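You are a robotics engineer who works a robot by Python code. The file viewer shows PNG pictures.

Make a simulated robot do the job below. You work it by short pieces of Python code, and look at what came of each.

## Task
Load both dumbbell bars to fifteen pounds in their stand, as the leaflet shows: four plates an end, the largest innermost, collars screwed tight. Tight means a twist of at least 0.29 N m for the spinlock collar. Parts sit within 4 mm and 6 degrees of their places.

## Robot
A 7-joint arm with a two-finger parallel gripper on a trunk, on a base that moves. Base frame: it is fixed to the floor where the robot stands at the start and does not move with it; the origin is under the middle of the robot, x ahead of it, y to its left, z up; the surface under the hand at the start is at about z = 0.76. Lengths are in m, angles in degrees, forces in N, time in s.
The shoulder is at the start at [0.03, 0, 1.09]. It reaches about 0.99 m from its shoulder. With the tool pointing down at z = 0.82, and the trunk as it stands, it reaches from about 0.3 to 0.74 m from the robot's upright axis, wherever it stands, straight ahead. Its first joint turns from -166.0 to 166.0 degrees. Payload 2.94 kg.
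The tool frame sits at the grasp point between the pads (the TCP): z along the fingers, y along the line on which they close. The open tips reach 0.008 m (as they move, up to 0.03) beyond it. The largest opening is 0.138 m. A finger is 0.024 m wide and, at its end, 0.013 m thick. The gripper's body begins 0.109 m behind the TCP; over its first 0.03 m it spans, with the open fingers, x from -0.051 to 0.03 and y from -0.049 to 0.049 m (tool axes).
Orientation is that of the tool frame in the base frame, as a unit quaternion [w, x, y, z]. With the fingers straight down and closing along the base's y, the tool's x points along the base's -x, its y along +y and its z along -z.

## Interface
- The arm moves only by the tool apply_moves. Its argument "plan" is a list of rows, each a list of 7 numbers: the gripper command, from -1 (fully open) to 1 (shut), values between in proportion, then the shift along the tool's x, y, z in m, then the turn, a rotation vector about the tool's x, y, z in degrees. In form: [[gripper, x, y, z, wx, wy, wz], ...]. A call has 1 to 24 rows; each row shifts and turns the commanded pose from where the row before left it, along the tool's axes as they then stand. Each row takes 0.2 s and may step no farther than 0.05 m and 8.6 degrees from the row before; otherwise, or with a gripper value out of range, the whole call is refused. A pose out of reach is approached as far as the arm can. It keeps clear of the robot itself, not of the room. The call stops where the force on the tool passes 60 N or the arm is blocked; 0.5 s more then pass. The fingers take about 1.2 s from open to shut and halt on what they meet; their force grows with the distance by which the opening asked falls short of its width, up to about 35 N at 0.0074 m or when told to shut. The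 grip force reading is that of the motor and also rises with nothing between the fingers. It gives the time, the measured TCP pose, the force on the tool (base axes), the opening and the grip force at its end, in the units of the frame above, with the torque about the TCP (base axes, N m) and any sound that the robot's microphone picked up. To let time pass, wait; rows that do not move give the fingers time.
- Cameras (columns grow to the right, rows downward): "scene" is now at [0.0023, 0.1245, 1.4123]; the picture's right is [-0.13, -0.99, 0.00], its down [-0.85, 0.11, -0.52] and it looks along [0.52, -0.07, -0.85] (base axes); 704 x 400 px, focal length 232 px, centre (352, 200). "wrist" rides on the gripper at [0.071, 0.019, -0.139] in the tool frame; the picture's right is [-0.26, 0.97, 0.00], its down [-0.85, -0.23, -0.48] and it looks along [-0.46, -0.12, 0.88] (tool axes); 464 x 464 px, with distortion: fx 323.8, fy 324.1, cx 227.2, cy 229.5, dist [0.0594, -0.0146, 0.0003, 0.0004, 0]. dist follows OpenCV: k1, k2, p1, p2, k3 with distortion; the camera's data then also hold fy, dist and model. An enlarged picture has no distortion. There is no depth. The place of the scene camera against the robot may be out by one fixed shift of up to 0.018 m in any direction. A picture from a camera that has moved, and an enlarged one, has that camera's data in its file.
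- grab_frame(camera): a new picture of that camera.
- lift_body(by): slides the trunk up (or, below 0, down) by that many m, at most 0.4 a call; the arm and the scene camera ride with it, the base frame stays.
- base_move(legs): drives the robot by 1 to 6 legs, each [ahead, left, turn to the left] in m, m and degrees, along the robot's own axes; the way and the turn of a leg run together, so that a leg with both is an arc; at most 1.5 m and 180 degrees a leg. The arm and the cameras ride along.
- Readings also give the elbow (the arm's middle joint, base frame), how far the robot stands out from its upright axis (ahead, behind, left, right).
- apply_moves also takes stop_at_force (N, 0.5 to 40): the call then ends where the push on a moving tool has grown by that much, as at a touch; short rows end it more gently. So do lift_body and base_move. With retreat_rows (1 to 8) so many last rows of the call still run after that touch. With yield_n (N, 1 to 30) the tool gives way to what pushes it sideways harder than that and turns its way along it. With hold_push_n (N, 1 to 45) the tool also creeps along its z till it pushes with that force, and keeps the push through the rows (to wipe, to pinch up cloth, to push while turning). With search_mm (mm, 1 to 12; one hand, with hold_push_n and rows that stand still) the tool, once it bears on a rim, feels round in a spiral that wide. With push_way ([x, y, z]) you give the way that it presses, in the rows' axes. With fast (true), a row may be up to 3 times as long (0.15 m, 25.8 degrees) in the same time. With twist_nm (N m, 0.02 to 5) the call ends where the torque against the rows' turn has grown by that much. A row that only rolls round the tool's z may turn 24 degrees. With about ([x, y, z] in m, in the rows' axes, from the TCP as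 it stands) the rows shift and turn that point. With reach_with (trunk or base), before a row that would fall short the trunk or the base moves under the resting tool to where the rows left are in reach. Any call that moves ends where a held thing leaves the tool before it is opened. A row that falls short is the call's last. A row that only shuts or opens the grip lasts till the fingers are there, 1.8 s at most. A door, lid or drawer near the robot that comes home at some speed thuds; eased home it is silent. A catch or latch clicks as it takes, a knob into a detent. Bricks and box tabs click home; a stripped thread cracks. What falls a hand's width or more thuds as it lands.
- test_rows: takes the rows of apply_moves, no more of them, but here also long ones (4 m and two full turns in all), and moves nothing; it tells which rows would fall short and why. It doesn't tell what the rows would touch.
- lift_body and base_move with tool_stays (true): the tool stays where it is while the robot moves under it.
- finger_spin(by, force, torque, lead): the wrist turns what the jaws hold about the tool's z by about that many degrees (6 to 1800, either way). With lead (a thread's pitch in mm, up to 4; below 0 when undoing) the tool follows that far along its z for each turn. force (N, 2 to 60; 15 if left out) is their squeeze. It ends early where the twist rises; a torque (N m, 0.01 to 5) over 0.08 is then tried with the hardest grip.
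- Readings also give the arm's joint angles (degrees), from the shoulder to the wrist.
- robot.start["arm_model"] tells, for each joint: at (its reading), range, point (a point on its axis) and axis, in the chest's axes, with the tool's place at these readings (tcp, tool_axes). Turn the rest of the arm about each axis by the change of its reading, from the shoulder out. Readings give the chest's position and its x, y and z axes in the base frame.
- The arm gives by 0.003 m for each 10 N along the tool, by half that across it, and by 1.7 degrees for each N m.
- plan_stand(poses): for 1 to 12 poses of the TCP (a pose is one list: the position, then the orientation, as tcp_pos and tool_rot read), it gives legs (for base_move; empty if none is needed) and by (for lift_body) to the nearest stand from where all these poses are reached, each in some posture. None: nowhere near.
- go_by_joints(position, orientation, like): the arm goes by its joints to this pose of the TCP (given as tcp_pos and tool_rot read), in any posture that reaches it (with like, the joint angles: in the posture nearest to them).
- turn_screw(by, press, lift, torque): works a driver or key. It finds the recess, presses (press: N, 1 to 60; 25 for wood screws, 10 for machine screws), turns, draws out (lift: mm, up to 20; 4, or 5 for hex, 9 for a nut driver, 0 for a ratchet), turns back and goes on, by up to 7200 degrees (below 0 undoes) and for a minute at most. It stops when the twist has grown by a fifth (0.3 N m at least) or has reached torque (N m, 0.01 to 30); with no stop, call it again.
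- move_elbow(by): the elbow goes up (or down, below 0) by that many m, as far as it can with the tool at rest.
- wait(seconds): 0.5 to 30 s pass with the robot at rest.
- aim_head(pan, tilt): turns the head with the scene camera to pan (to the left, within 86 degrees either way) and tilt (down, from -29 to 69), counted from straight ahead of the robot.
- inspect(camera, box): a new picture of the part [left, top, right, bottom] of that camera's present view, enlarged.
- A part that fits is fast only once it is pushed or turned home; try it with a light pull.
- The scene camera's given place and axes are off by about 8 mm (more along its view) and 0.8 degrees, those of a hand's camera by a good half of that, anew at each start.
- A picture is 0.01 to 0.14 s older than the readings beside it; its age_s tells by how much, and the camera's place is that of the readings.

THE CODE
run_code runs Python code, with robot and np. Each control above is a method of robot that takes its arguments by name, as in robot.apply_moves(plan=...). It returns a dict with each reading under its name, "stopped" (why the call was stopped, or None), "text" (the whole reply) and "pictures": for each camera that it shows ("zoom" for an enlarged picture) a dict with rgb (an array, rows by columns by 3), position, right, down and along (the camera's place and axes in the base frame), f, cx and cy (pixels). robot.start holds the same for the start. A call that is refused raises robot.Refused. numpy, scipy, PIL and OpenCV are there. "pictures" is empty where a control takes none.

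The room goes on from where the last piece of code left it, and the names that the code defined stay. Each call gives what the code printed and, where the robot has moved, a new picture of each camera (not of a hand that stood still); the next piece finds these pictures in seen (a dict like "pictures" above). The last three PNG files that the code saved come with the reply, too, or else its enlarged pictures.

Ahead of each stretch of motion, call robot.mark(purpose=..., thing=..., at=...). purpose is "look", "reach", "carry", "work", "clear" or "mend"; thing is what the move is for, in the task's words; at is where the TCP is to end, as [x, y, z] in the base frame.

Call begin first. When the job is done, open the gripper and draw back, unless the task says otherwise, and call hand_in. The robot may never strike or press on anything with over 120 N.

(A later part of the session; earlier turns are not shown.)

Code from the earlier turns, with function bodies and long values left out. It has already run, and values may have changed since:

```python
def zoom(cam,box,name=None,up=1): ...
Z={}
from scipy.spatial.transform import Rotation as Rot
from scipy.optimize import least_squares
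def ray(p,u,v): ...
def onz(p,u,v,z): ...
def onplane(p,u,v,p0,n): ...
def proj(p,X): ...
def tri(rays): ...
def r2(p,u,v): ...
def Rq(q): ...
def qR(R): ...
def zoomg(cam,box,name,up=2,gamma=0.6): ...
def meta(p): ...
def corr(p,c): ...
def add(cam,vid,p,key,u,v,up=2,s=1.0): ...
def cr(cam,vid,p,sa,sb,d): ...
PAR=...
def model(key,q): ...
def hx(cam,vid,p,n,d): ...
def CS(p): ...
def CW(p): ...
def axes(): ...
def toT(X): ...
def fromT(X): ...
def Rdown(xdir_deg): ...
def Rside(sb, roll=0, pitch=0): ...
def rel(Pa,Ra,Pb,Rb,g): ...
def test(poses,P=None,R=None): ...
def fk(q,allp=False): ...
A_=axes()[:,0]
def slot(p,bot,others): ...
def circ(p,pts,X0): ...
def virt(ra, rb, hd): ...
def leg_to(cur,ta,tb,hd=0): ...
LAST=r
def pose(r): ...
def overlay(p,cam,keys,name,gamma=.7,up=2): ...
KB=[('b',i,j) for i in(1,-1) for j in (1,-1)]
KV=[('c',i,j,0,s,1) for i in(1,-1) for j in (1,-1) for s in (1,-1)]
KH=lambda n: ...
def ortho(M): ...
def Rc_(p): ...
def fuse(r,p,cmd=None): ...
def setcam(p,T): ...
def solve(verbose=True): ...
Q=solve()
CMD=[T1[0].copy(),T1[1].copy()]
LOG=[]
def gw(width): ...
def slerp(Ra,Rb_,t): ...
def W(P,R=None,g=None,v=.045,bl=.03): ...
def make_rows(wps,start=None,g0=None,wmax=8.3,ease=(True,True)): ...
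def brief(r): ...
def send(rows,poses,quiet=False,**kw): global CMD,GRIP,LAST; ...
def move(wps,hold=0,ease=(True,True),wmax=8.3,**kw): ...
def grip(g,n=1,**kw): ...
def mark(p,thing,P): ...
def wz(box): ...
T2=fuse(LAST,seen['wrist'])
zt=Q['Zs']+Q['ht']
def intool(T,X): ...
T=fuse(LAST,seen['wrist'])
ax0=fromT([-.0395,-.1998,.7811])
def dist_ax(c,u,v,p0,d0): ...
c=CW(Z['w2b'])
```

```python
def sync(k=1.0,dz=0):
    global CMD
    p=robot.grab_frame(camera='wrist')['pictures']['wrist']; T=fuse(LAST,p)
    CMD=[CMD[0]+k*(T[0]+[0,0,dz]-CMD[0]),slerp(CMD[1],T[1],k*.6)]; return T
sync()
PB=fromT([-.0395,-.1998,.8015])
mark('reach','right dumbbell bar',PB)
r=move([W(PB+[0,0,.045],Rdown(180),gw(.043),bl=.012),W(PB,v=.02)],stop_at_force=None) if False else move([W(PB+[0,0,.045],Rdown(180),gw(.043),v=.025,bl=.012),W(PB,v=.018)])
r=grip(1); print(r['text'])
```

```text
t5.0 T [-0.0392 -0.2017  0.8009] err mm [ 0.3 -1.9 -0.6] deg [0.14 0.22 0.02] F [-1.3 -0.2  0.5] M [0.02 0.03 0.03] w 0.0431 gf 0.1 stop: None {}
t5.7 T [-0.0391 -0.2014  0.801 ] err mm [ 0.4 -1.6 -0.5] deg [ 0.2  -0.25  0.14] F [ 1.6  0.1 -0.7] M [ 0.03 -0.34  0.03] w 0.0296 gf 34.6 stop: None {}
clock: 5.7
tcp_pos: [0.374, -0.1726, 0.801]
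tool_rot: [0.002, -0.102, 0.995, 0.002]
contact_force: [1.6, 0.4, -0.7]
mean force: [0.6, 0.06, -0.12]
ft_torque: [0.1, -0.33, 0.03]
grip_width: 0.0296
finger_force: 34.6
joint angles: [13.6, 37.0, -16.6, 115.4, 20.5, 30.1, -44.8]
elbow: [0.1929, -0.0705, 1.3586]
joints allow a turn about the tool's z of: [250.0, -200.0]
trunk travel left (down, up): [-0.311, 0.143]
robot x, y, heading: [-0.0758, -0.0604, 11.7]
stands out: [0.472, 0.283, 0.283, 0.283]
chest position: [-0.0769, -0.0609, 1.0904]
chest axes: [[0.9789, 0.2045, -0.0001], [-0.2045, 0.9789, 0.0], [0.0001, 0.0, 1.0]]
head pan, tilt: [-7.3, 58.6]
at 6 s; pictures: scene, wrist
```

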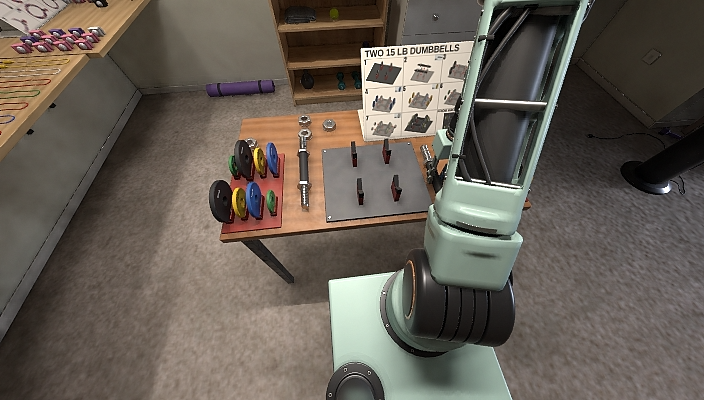

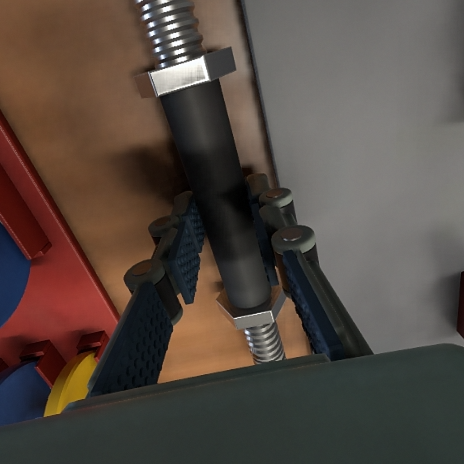

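```python
Z['w3a']=wz([125,30,255,160]);Z['w3b']=wz([200,270,300,370]); T3=fuse(LAST,seen['wrist'])
overlay(Z['w3a'],'w',[],'g1.png');overlay(Z['w3b'],'w',[],'g2.png')
ZAX=Q['Zs']+Q['h1']+.015*2**.5; print('axis z in the cradle',ZAX)
PT_=fromT([Q['A'],0,ZAX+.020])
mark('carry','right dumbbell bar',PT_)
CMD[0]=CMD[0]+fromT([0,-.001,0])-fromT([0,0,0])
P=CMD[0]
r=move([W(P+[0,0,.03],v=.02,bl=.01),W(P+[0,0,.115],v=.035,bl=.04),W(PT_+[0,0,.065],Rdown(90),v=.035,bl=.015),W(PT_+[0,0,.035],v=.02)],wmax=7); print(r['text'])
```

```text
axis z in the cradle 0.8344136552573885
t10.1 T [ 0.0779 -0.0022  0.8863] err mm [ 0.8 -2.2 -3.1] deg [ 0.06 -0.25  0.52] F [ -0.2   0.2 -14.4] M [-0.03  0.02 -0.03] w 0.0296 gf 35.3 stop: None {}
clock: 10.1
tcp_pos: [0.4487, 0.046, 0.8863]
tool_rot: [0.001, 0.629, 0.778, 0.002]
contact_force: [-0.2, 0.2, -14.4]
ft_torque: [-0.03, 0.01, -0.03]
grip_width: 0.0296
finger_force: 35.3
joint angles: [-28.2, 39.3, -38.9, 99.9, 30.6, 51.5, 66.0]
elbow: [0.1552, 0.0907, 1.3521]
joints allow a turn about the tool's z of: [130.0, -310.0]
trunk travel left (down, up): [-0.311, 0.143]
robot x, y, heading: [-0.0758, -0.0604, 11.7]
stands out: [0.586, 0.283, 0.283, 0.283]
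chest position: [-0.0776, -0.06, 1.0902]
chest axes: [[0.9789, 0.2045, -0.0012], [-0.2045, 0.9789, 0.0], [0.0012, 0.0002, 1.0]]
head pan, tilt: [-7.3, 58.6]
at 10 s; pictures: scene, wrist, g1.png, g2.png
```

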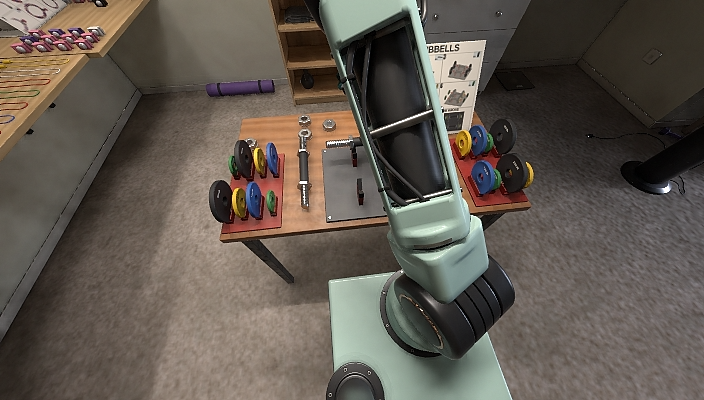

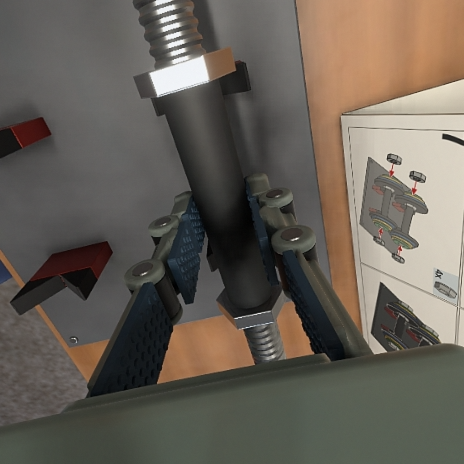

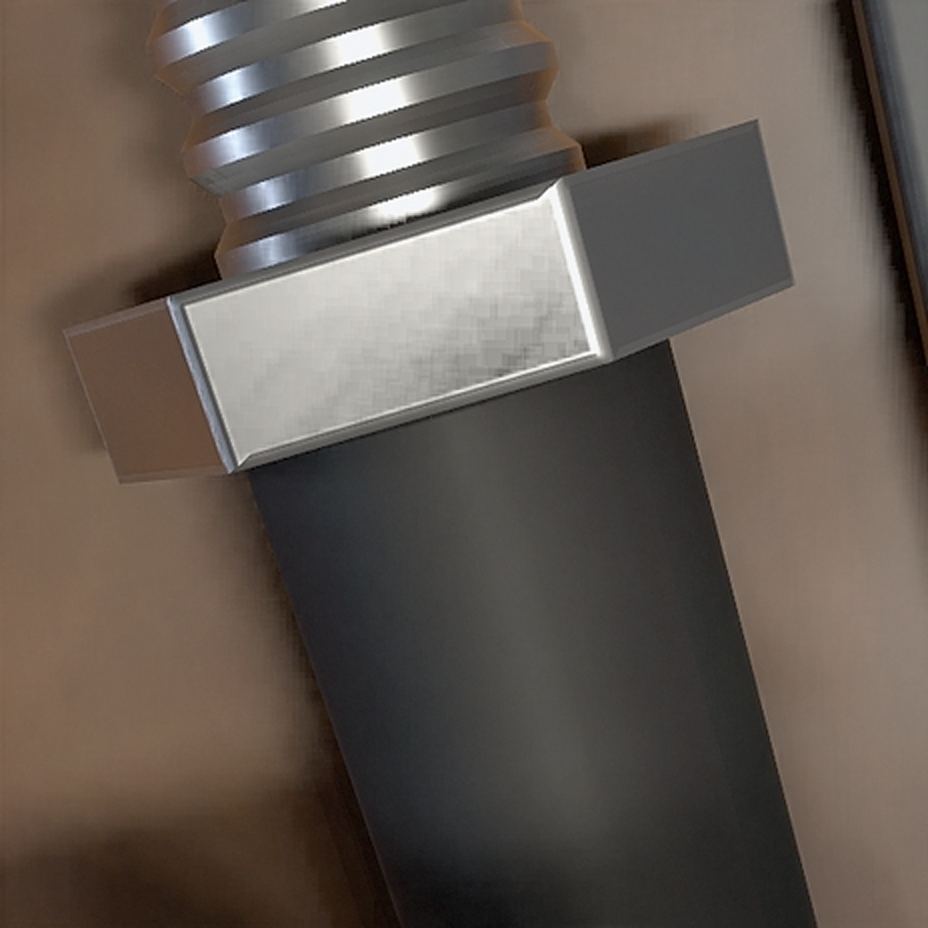

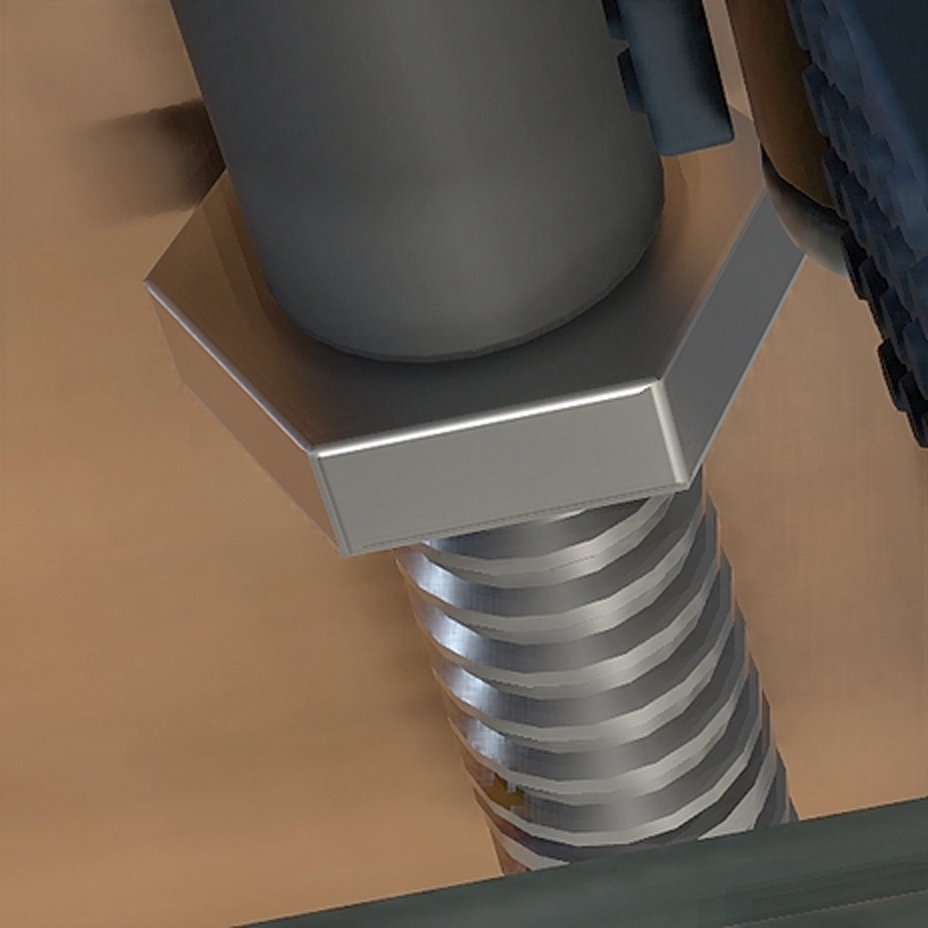

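```python
T4=fuse(LAST,seen['wrist']);print(toT(T4[0]))
KC=[('c',i,j,ia,s,l) for i in(1,-1) for j in (1,-1) for s in (1,-1) for ia in (-1,0,1) for l in (0,1) if not(ia==0 and l==0)]
Z['w4a']=wz([128,25,258,155]); print(overlay(Z['w4a'],'w',KB+KC,'a.png',gamma=.55))
Z['w4b']=wz([5,230,125,350]); print(overlay(Z['w4b'],'w',KB+KC,'b.png',gamma=.55))
Z['w4c']=wz([0,100,80,180]); print(overlay(Z['w4c'],'w',KB+KC,'c.png',gamma=.55))
```

```text
[ 0.0779 -0.0021  0.8868]
{('c', 1, 1, -1, 1, 0): (265, 428), ('c', 1, 1, -1, 1, 1): (189, 467), ('c', 1, 1, 0, 1, 1): (486, 381), ('c', 1, 1, 1, 1, 0): (774, 279), ('c', 1, 1, 1, 1, 1): (791, 292), ('c', 1, 1, -1, -1, 0): (307, 558), ('c', 1, 1, -1, -1, 1): (240, 619), ('c', 1, 1, 0, -1, 1): (529, 538), ('c', 1, 1, 1, -1, 0): (805, 416), ('c', 1, 1, 1, -1, 1): (827, 454)}
{('b', -1, -1): (513, 867), ('c', -1, -1, -1, 1, 0): (346, 205), ('c', -1, -1, -1, 1, 1): (165, 417), ('c', -1, -1, 0, 1, 1): (395, 363), ('c', -1, -1, 1, 1, 0): (759, 106), ('c', -1, -1, 1, 1, 1): (631, 309), ('c', -1, -1, -1, -1, 0): (399, 291), ('c', -1, -1, -1, -1, 1): (228, 510), ('c', -1, -1, 0, -1, 1): (454, 458), ('c', -1, -1, 1, -1, 0): (805, 196), ('c', -1, -1, 1, -1, 1): (685, 406)}
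{('c', -1, 1, 1, 1, 0): (468, 240), ('c', -1, 1, 1, 1, 1): (105, 373), ('c', -1, 1, 1, -1, 0): (567, 435), ('c', -1, 1, 1, -1, 1): (230, 597)}
at 10 s; pictures: a.png, b.png, c.png
```

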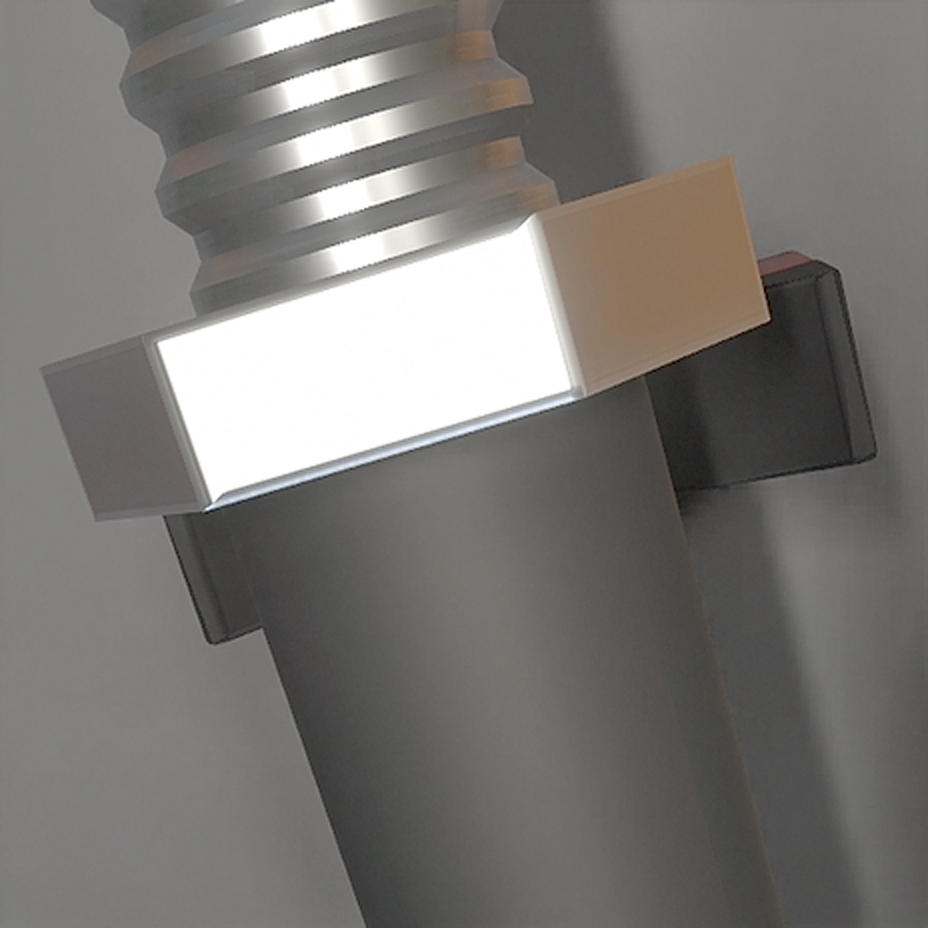

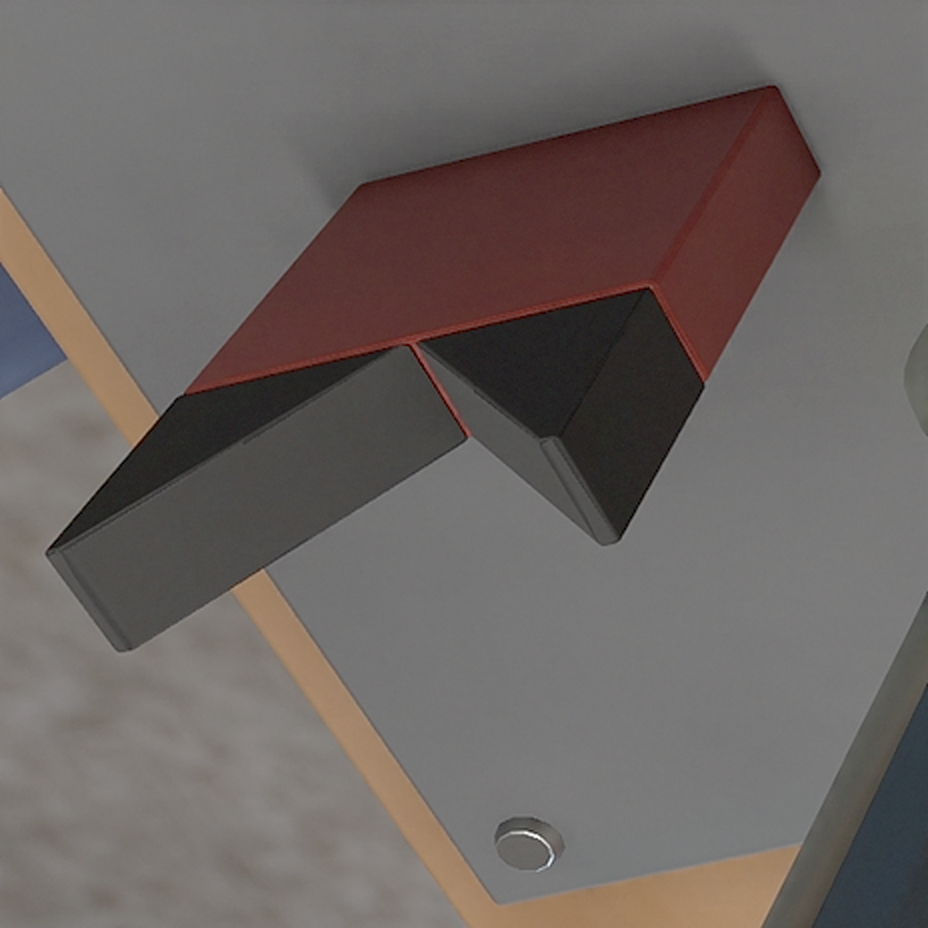

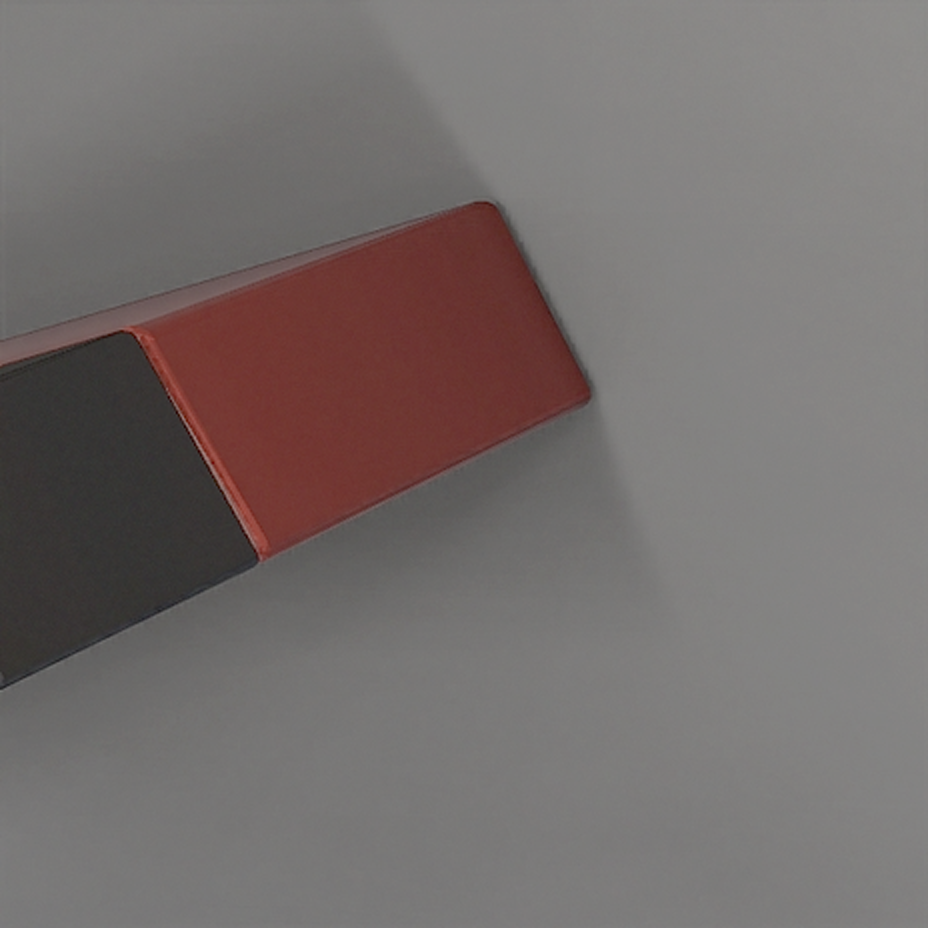

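```python
PAR.update(h2=(.026,.003),l2=(.0268,.001),Mx=(.373,.02),My=(-.171,.02),Mth=(.2,.05))
_model1=model
def model(key,q):
    if key[0]=='c' and key[5]==2:
        c,s=np.cos(q['th']),np.sin(q['th']);_,sa,sb,ia,side,lev=key
        a=sa*q['A']+ia*q['l2'];b=sb*q['B']+side*q['t']
        return np.array([q['X']+c*a-s*b,q['Y']+s*a+c*b,q['Zs']+q['h1']+q['h2']])
    return _model1(key,q)
cr('w',4,Z['w4b'],-1,-1,{(-1,1,0):(361,184),(-1,1,1):(182,396),(0,1,1):(413,342),(1,1,0):(776,85),(1,1,1):(652,285),(0,-1,1):(469,437),(1,-1,0):(822,174),(1,-1,1):(706,384),(-1,1,2):(48,551),(-1,-1,2):(122,653),(1,1,2):(547,437),(1,-1,2):(610,546)})
add('w',4,Z['w4b'],('b',-1,-1),526,850,s=1)
cr('w',4,Z['w4c'],-1,1,{(1,1,0):(492,198),(1,1,1):(139,328),(1,-1,0):(594,399),(1,-1,1):(262,562)})
cr('w',4,Z['w4a'],1,1,{(1,1,2):(836,268),(1,-1,2):(875,458),(-1,-1,2):(211,645)})
hx('w',2,Z['w2b'],'M',{(1,0,-1):(216,192),(1,0,1):(457,133),(1,1,-1):(232,273),(1,1,1):(471,216)})
hx('w',2,Z['w2d'],'M',{(-1,0,-1):(143,162)})
add('w',2,Z['w2b'],('b',1,-1),832,760,s=1.5)
Q=solve()
def bar_in_view(obs,X0,h0):
    # fit bar pose (centre, yaw, pitch, roll) to hex top corners
    def pts(x,k):
        e,o,s=k;R=Rot.from_euler('ZYX',[h0+x[3],x[4],x[5]]).as_matrix()
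        return X0+x[:3]+R@np.array([e*(Q['Ho'] if o else Q['Hi']),s*Q['hf'],Q['hf']*3**.5])
    f=lambda x:np.r_[np.concatenate([proj(c,pts(x,k))[0]-np.array(uv)/2 for c,k,uv in obs])/1.5,x[2]/.002,x[4]/.02,x[5]/.005]
    r=least_squares(f,np.zeros(6));return X0+r.x[:3],np.degrees(r.x[3:]),np.abs(r.fun).max()
def CV(p,vid): return corr(meta(p),np.array([Q['w%d'%i]+Q.get('vw%s_%d'%(vid,i),0) for i in range(6)]))
ca=CW(Z['w3a']);cb=CW(Z['w3b'])
X,ang,e=bar_in_view([(ca,(-1,1,-1),(171,297)),(ca,(-1,1,1),(560,180)),(ca,(-1,0,-1),(233,472)),(ca,(-1,0,1),(606,360)),(cb,(1,0,-1),(314,451)),(cb,(1,0,1),(659,378)),(cb,(1,1,-1),(346,556)),(cb,(1,1,1),(687,487))],fromT([-.0395,-.2,.781]),Q['th'])
print('at grip',toT(X),ang,e,intool(T3,X))
Z['w4d']=wz([200,270,300,370]);overlay(Z['w4d'],'w',[],'a.png')
```

```text
rms 0.7888751555601159
X 0.3737±0.0004; Y 0.0339±0.0006; Zs 0.7694±0.0022; th 0.2013±0.0014; A 0.0777±0.0002; B 0.0568±0.0001; t 0.0067±0.0000; l 0.0274±0.0001; h1 0.0421±0.0002; Ab 0.1374±0.0003; Bb 0.1574±0.0003; hb 0.0008±0.0002; hx 0.0114±0.0001; py 0.0693±0.0004; z0 0.0094±0.0020; z1 -0.0235±0.0020; z2 -0.0303±0.0020; z3 -0.0633±0.0021; w0 0.0008±0.0003; s0 -0.0015±0.0014; w1 0.0014±0.0010; s1 0.0104±0.0015; w2 -0.0091±0.0020; s2 0.0048±0.0022; w3 0.0030±0.0011; s3 -0.0005±0.0012; w4 0.0051±0.0013; s4 -0.0067±0.0015; w5 0.0022±0.0011; s5 -0.0032±0.0012; Rx 0.4130±0.0006; Ry -0.1887±0.0004; Rth 0.1995±0.0021; Lx 0.3795±0.0008; Ly 0.2728±0.0010; Lth 0.2205±0.0030; Hi 0.0659±0.0002; Ho 0.0751±0.0002; hf 0.0117±0.0001; ht 0.0297±0.0006; h2 0.0260±0.0002; l2 0.0272±0.0001; Mx 0.3735±0.0006; My -0.1712±0.0004; Mth 0.2012±0.0020
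  big s 0 ('c', -1, 1, 1, 1, 1) [-0.8114 -3.356 ]
  big w 0 ('p', 1, 1, 0) [ 2.6566 -2.9819]
  big w 0 ('p', 1, -1, 0) [ 3.013  -3.6677]
at grip [-0.0416 -0.2016  0.7788] [-0.0816  0.5873 -0.0544] 2.025572675850564 [ 0.0004 -0.0002  0.0221]
at 10 s; pictures: a.png
```

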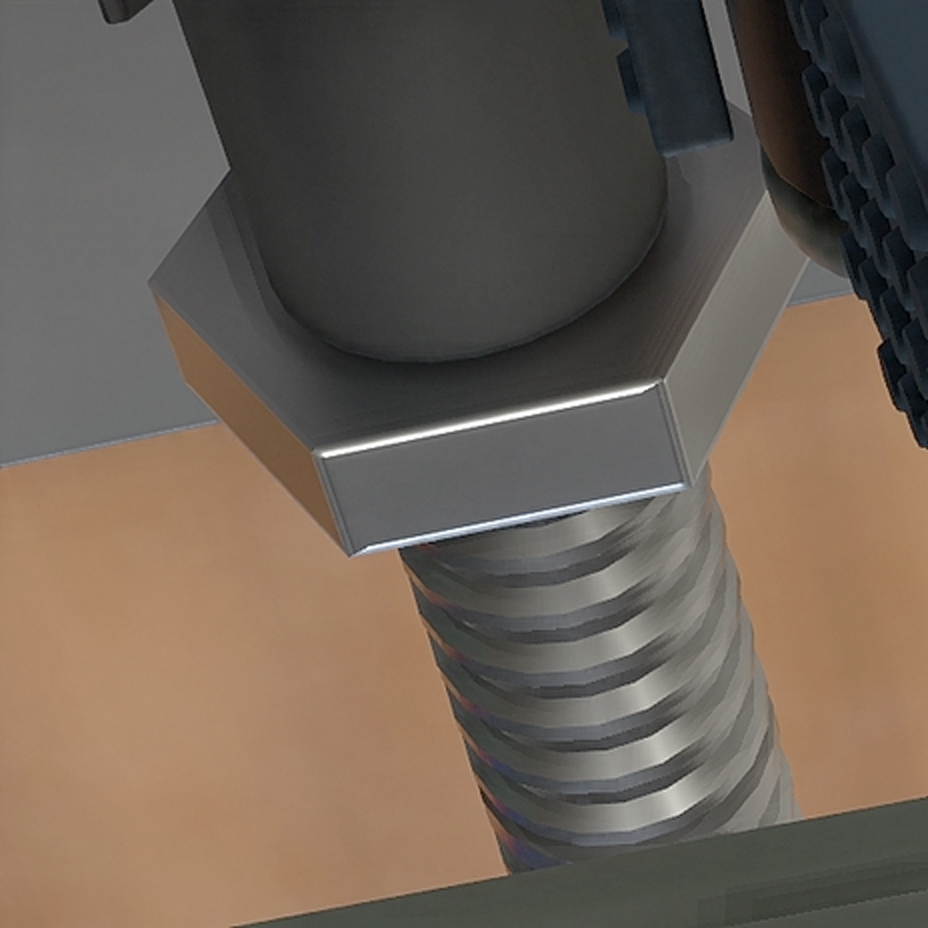

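```python
ca=CV(Z['w4a'],4);cb=CV(Z['w4d'],4)
X,ang,e=bar_in_view([(ca,(-1,1,-1),(147,335)),(ca,(-1,1,1),(534,216)),(ca,(-1,0,-1),(208,510)),(ca,(-1,0,1),(581,398)),(cb,(1,0,-1),(317,452)),(cb,(1,0,1),(663,380)),(cb,(1,1,-1),(351,556)),(cb,(1,1,1),(692,487))],T4[0]-[0,0,.021],Q['th']-np.pi/2)
print('bar now',toT(X),ang,e,intool(T4,X),'tcp',toT(T4[0]),'cmd',toT(CMD[0]),[Q['vw4_%d'%i].round(4) for i in range(6)])
ZAX=Q['Zs']+Q['h1']+.015*2**.5;print(ZAX)
```

```text
bar now [ 0.0757 -0.0029  0.8645] [0.4416 0.8537 0.0135] 1.766207055227672 [ 0.0001 -0.0003  0.0223] tcp [ 0.0759 -0.003   0.8868] cmd [ 0.0752 -0.0009  0.8894] [np.float64(-0.0), np.float64(-0.0001), np.float64(0.0002), np.float64(-0.0008), np.float64(-0.0), np.float64(-0.0005)]
0.8326845655785912
at 10 s; pictures: none, as the robot has not moved
```

```python
def dT(a,b,z): return axes()@np.array([a,b,z],float)
def yawed(R,deg): return Rot.from_euler('z',deg,degrees=True).as_matrix()@R
P=CMD[0]+dT(.002,.003,0)
r=move([W(P+dT(0,0,-.008),yawed(CMD[1],-.4),v=.012,bl=.004),W(P+dT(0,0,-.0345),v=.009)],hold=1)
Z['w5a']=wz([128,25,258,155]);overlay(Z['w5a'],'w',[],'a.png',gamma=.55)
```

```text
t11.7 T [0.0788 0.0024 0.8556] err mm [1.6 0.3 0.7] deg [-0.02 -0.16  0.44] F [-2.5  1.2 -6.3] M [-0.08 -0.03 -0.05] w 0.0296 gf 35.1 stop: None {}
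at 12 s; pictures: scene, wrist, a.png
```

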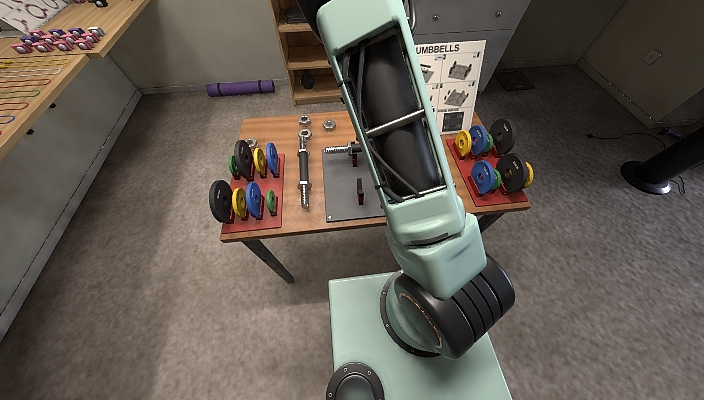

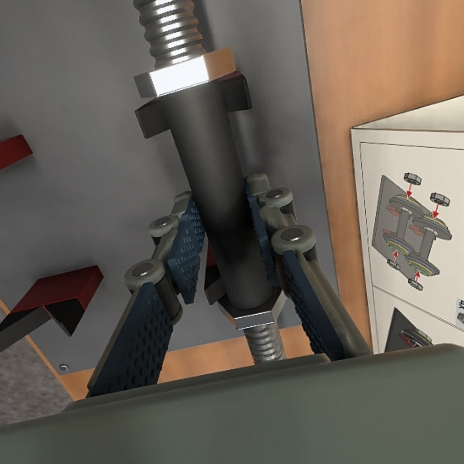

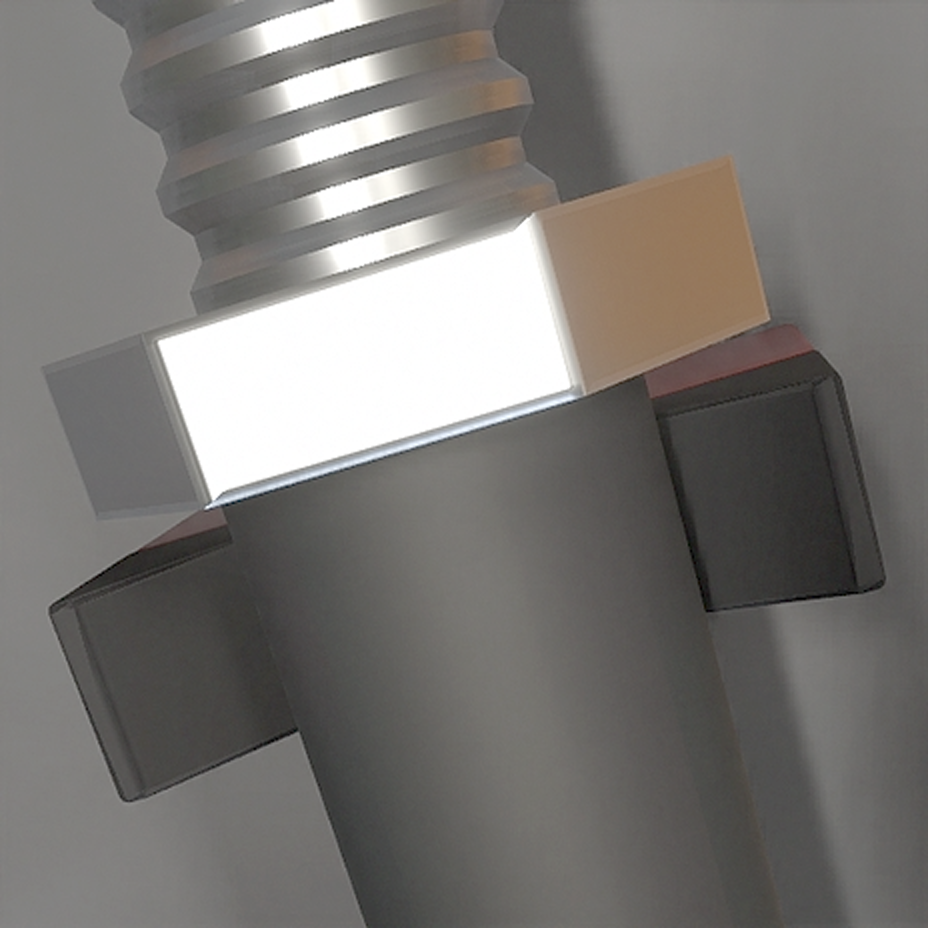

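```python
T5=fuse(LAST,seen['wrist']);print(toT(T5[0]))
c=CW(Z['w5a'])
for u,v in [(838,372),(884,586),(50,608),(123,802)]: print('tip',toT(onz(c,u/2,v/2,Q['Zs']+Q['h1']+Q['h2'])))
for u,v in [(208,508),(581,397)]: print('hex',toT(onz(c,u/2,v/2,T5[0][2]-.0222+.0203)))
Z['w5b']=wz([190,230,300,340]);print(overlay(Z['w5b'],'w',KC,'a.png',gamma=.55))
Z['s5']=zoom('scene',[315,135,375,175]);overlay(Z['s5'],'s',[],'b.png');print(LAST['text'])
```

```text
[0.0783 0.0025 0.8558]
tip [0.1052 0.0643 0.8374]
tip [0.1051 0.0507 0.8374]
tip [0.0504 0.064  0.8374]
tip [0.0503 0.0506 0.8374]
hex [0.0664 0.0681 0.8539]
hex [0.0897 0.0681 0.8539]
{('c', 1, -1, -1, 1, 0): (157, 78), ('c', 1, -1, -1, 1, 1): (137, 325), ('c', 1, -1, 0, 1, 1): (450, 253), ('c', 1, -1, 1, 1, 1): (772, 179), ('c', 1, -1, -1, -1, 0): (195, 189), ('c', 1, -1, -1, -1, 1): (181, 447), ('c', 1, -1, 0, -1, 1): (487, 378), ('c', 1, -1, 1, -1, 0): (730, 63), ('c', 1, -1, 1, -1, 1): (801, 308)}
clock: 11.7
tcp_pos: [0.4504, 0.052, 0.8556]
tool_rot: [0.001, 0.632, 0.775, 0.001]
contact_force: [-2.7, 0.7, -6.3]
ft_torque: [-0.07, -0.04, -0.05]
grip_width: 0.0296
finger_force: 35.1
joint angles: [-27.2, 42.5, -36.8, 99.9, 32.7, 48.5, 65.7]
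elbow: [0.1709, 0.0957, 1.3364]
joints allow a turn about the tool's z of: [130.0, -310.0]
trunk travel left (down, up): [-0.311, 0.143]
robot x, y, heading: [-0.0759, -0.0604, 11.7]
stands out: [0.589, 0.283, 0.283, 0.283]
chest position: [-0.0778, -0.0601, 1.0905]
chest axes: [[0.9789, 0.2045, -0.0004], [-0.2045, 0.9789, 0.0], [0.0004, 0.0001, 1.0]]
head pan, tilt: [-7.3, 58.6]
at 12 s; pictures: a.png, b.png
```

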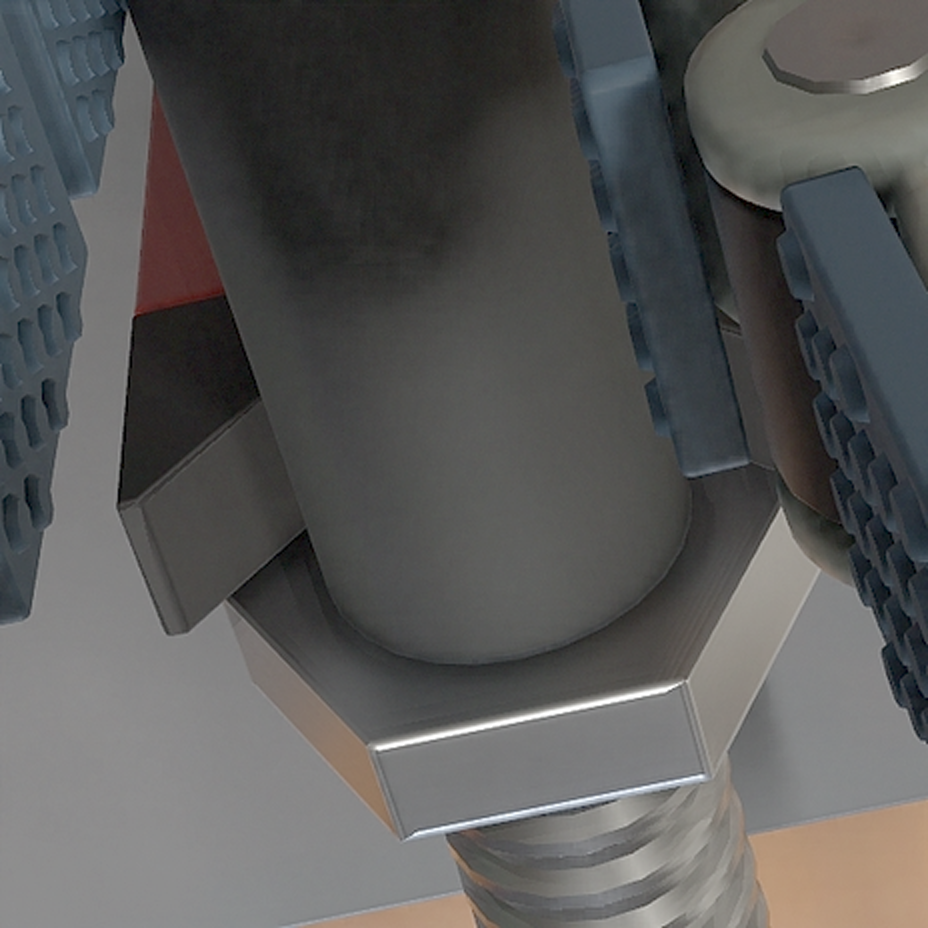

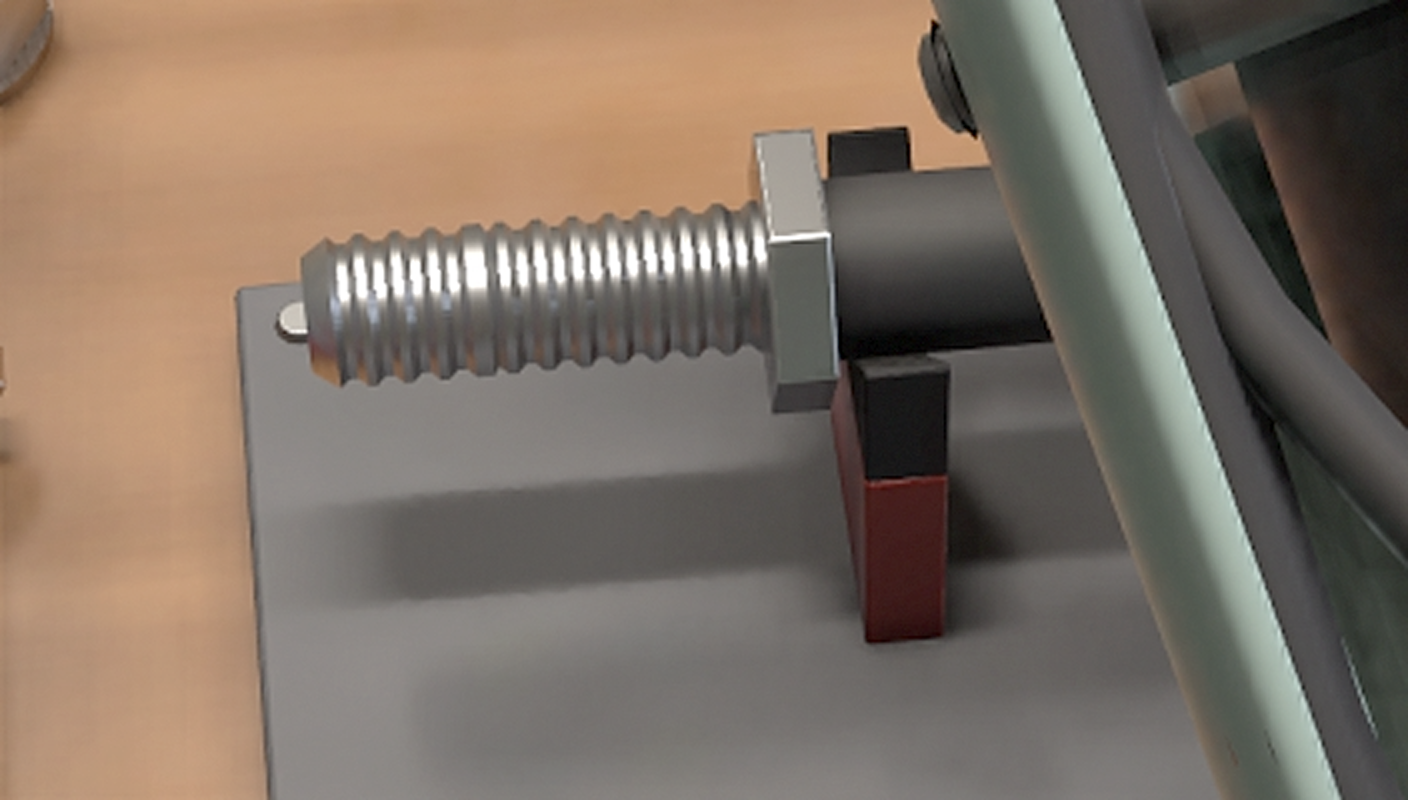

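```python
r=move([W(CMD[0]+dT(-.0005,-.0015,-.002),v=.005)],ease=(False,False))
PL=np.array([Q['Lx'],Q['Ly'],.797]);RL=Rdown(180+np.degrees(Q['Lth']-Q['th']))
mark('clear','right dumbbell bar',CMD[0]+[0,0,.06])
r=grip(gw(.055))
P=CMD[0]
mark('reach','left dumbbell bar',PL)
r=move([W(P+[0,0,.065],v=.035,bl=.025),W(PL+[0,0,.11],RL,bl=.04),W(PL+[0,0,.05],v=.03)])
Z['w6a']=wz([140,30,270,160]); print(overlay(Z['w6a'],'w',KB+KH('L'),'a.png'))
Z['w6b']=wz([180,230,310,360]); print(overlay(Z['w6b'],'w',KB+KH('L'),'b.png'))
```

```text
t12.1 T [0.0784 0.0023 0.8553] err mm [1.7 1.7 2.4] deg [-0.12 -0.39  0.44] F [-0.5  4.2 -1. ] M [-0.24  0.05 -0.07] w 0.0296 gf 34.5 stop: None {}
t13.9 T [0.0778 0.0032 0.8556] err mm [1.1 2.7 2.7] deg [-0.02 -0.16  0.44] F [-0.2 -0.6 -0.2] M [ 0.02 -0.01  0.  ] w 0.0548 gf 0.1 stop: None {}
t17.6 T [0.0554 0.2333 0.8446] err mm [ 1.9  0.4 -2.4] deg [-0.1   0.12  0.11] F [-0.8 -0.3  0.3] M [0.01 0.03 0.01] w 0.0548 gf 0.1 stop: None {}
{('h', 'L', -1, 0, 1): (509, 289), ('h', 'L', -1, 0, -1): (216, 378), ('h', 'L', -1, 1, 1): (474, 154), ('h', 'L', -1, 1, -1): (173, 247)}
{('h', 'L', 1, 0, 1): (595, 274), ('h', 'L', 1, 0, -1): (371, 323), ('h', 'L', 1, 1, 1): (613, 345), ('h', 'L', 1, 1, -1): (394, 393)}
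at 18 s; pictures: scene, wrist, a.png, b.png
```

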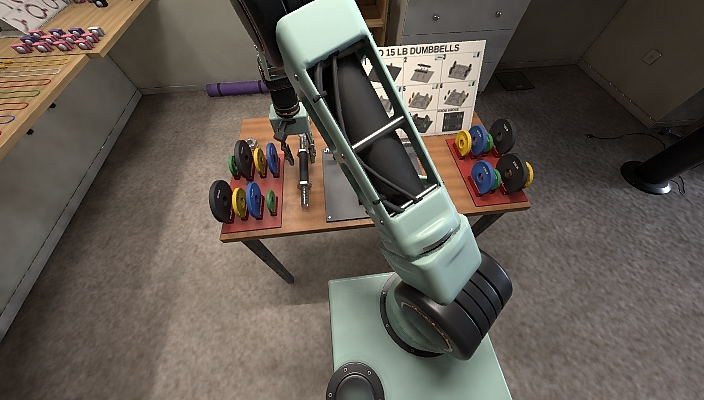

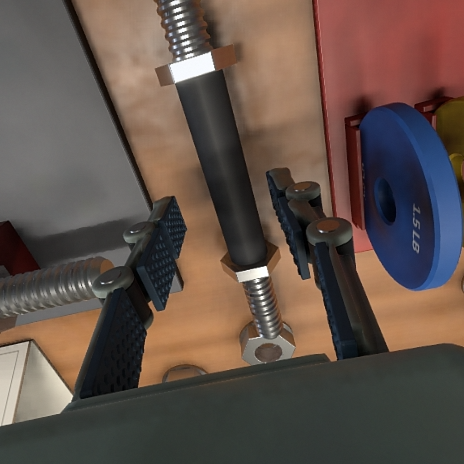

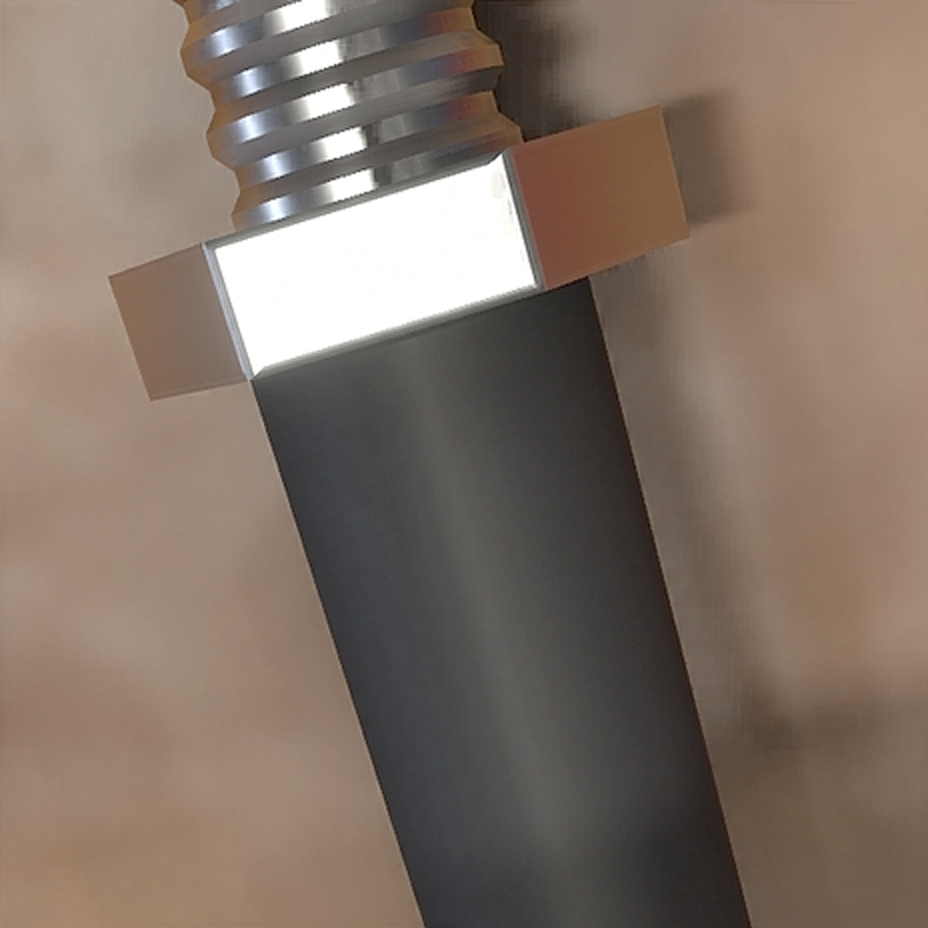

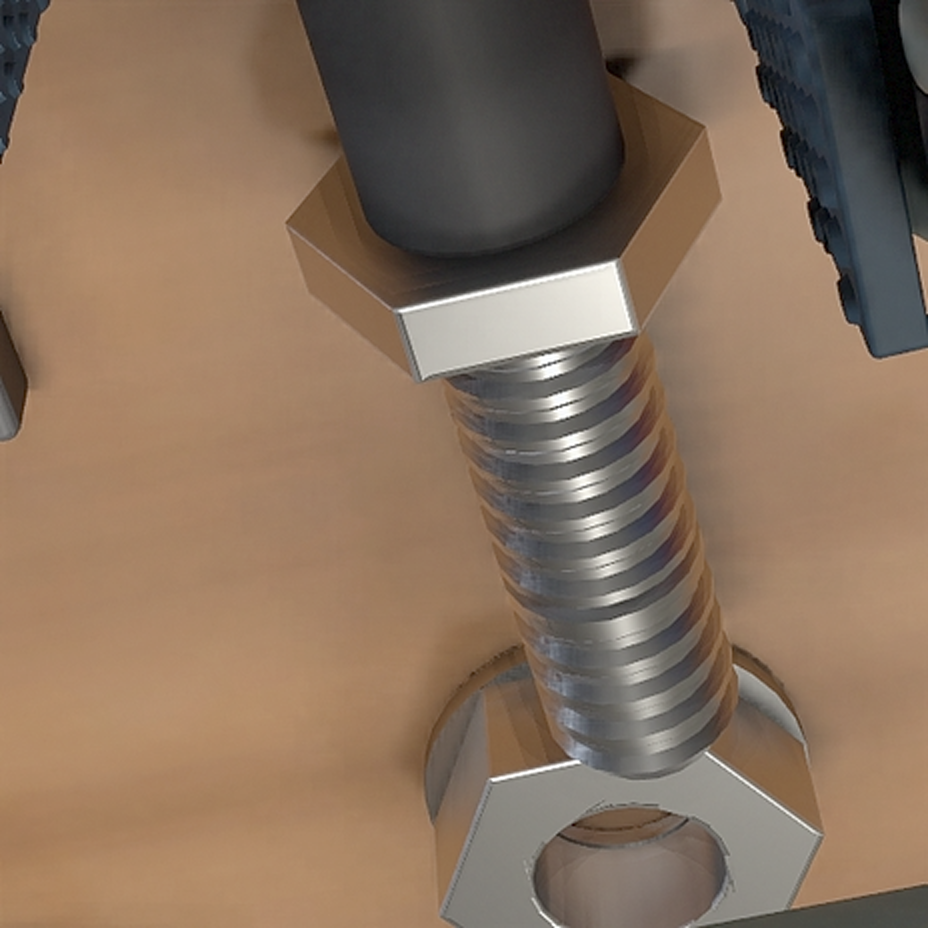

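```python
hx('w',6,Z['w6a'],'L',{(-1,1,-1):(207,243),(-1,1,1):(510,149),(-1,0,-1):(251,379),(-1,0,1):(544,292)})
hx('w',6,Z['w6b'],'L',{(1,0,-1):(397,310),(1,0,1):(619,259),(1,1,-1):(419,382),(1,1,1):(638,333)})
cr('w',5,Z['w5a'],1,1,{(1,1,2):(838,372),(1,-1,2):(884,586),(-1,1,2):(50,608),(-1,-1,2):(123,802)})
cr('w',5,Z['w5b'],1,-1,{(-1,1,1):(135,316),(-1,1,2):(119,507),(-1,-1,2):(169,635)})
Q=solve()
T6=fuse(LAST,seen['wrist'])
print(toT([Q['Lx'],Q['Ly'],0]),np.degrees(Q['Lth']-Q['th']),toT(T6[0]),[Q['vw6_%d'%i].round(4) for i in range(6)])
print('collar hex',[toT(onz(CV(Z['w6b'],6),u/2,v/2,.7585+.023)) for u,v in [(492,780),(822,835),(442,917)]])
print('blue L far',[toT(onz(CV(setcam(seen['wrist'],T6),6),u,v,Q['Zs'])) for u,v in [(345,117)]])
```

```text
rms 0.8115701406442002
X 0.3734±0.0003; Y 0.0349±0.0004; Zs 0.7692±0.0022; th 0.2018±0.0011; A 0.0779±0.0001; B 0.0569±0.0001; t 0.0067±0.0000; l 0.0276±0.0001; h1 0.0423±0.0002; Ab 0.1379±0.0002; Bb 0.1579±0.0002; hb 0.0008±0.0002; hx 0.0115±0.0001; py 0.0700±0.0004; z0 0.0096±0.0020; z1 -0.0235±0.0021; z2 -0.0304±0.0021; z3 -0.0637±0.0021; w0 0.0007±0.0002; s0 -0.0023±0.0013; w1 0.0012±0.0010; s1 0.0110±0.0015; w2 -0.0105±0.0020; s2 0.0023±0.0020; w3 0.0023±0.0011; s3 -0.0004±0.0012; w4 0.0056±0.0012; s4 -0.0072±0.0015; w5 0.0022±0.0010; s5 -0.0036±0.0009; Rx 0.4131±0.0005; Ry -0.1884±0.0003; Rth 0.1998±0.0019; Lx 0.3793±0.0006; Ly 0.2747±0.0005; Lth 0.2220±0.0016; Hi 0.0660±0.0002; Ho 0.0755±0.0002; hf 0.0118±0.0001; ht 0.0296±0.0006; h2 0.0259±0.0002; l2 0.0275±0.0001; Mx 0.3730±0.0005; My -0.1709±0.0004; Mth 0.2008±0.0018
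  big s 0 ('c', -1, 1, 1, 1, 1) [-0.8754 -3.4566]
  big w 0 ('p', 1, 1, 0) [ 2.8113 -2.8645]
  big w 0 ('p', 1, -1, 0) [ 3.129  -3.5357]
  big w 4 ('c', -1, -1, 1, 1, 2) [3.1085 0.6904]
  big w 4 ('c', -1, -1, 1, -1, 2) [ 2.9064 -1.5637]
[0.0539 0.2338 0.    ] 1.1561034884879275 [0.0556 0.2324 0.8448] [np.float64(-0.0006), np.float64(0.0005), np.float64(-0.0008), np.float64(-0.0007), np.float64(-0.0003), np.float64(0.0001)]
collar hex [array([0.2067, 0.2158, 0.7815]), array([0.2269, 0.2551, 0.7815]), array([0.2297, 0.204 , 0.7815])]
blue L far [array([0.036 , 0.3183, 0.7692])]
at 18 s; pictures: none, as the robot has not moved
```

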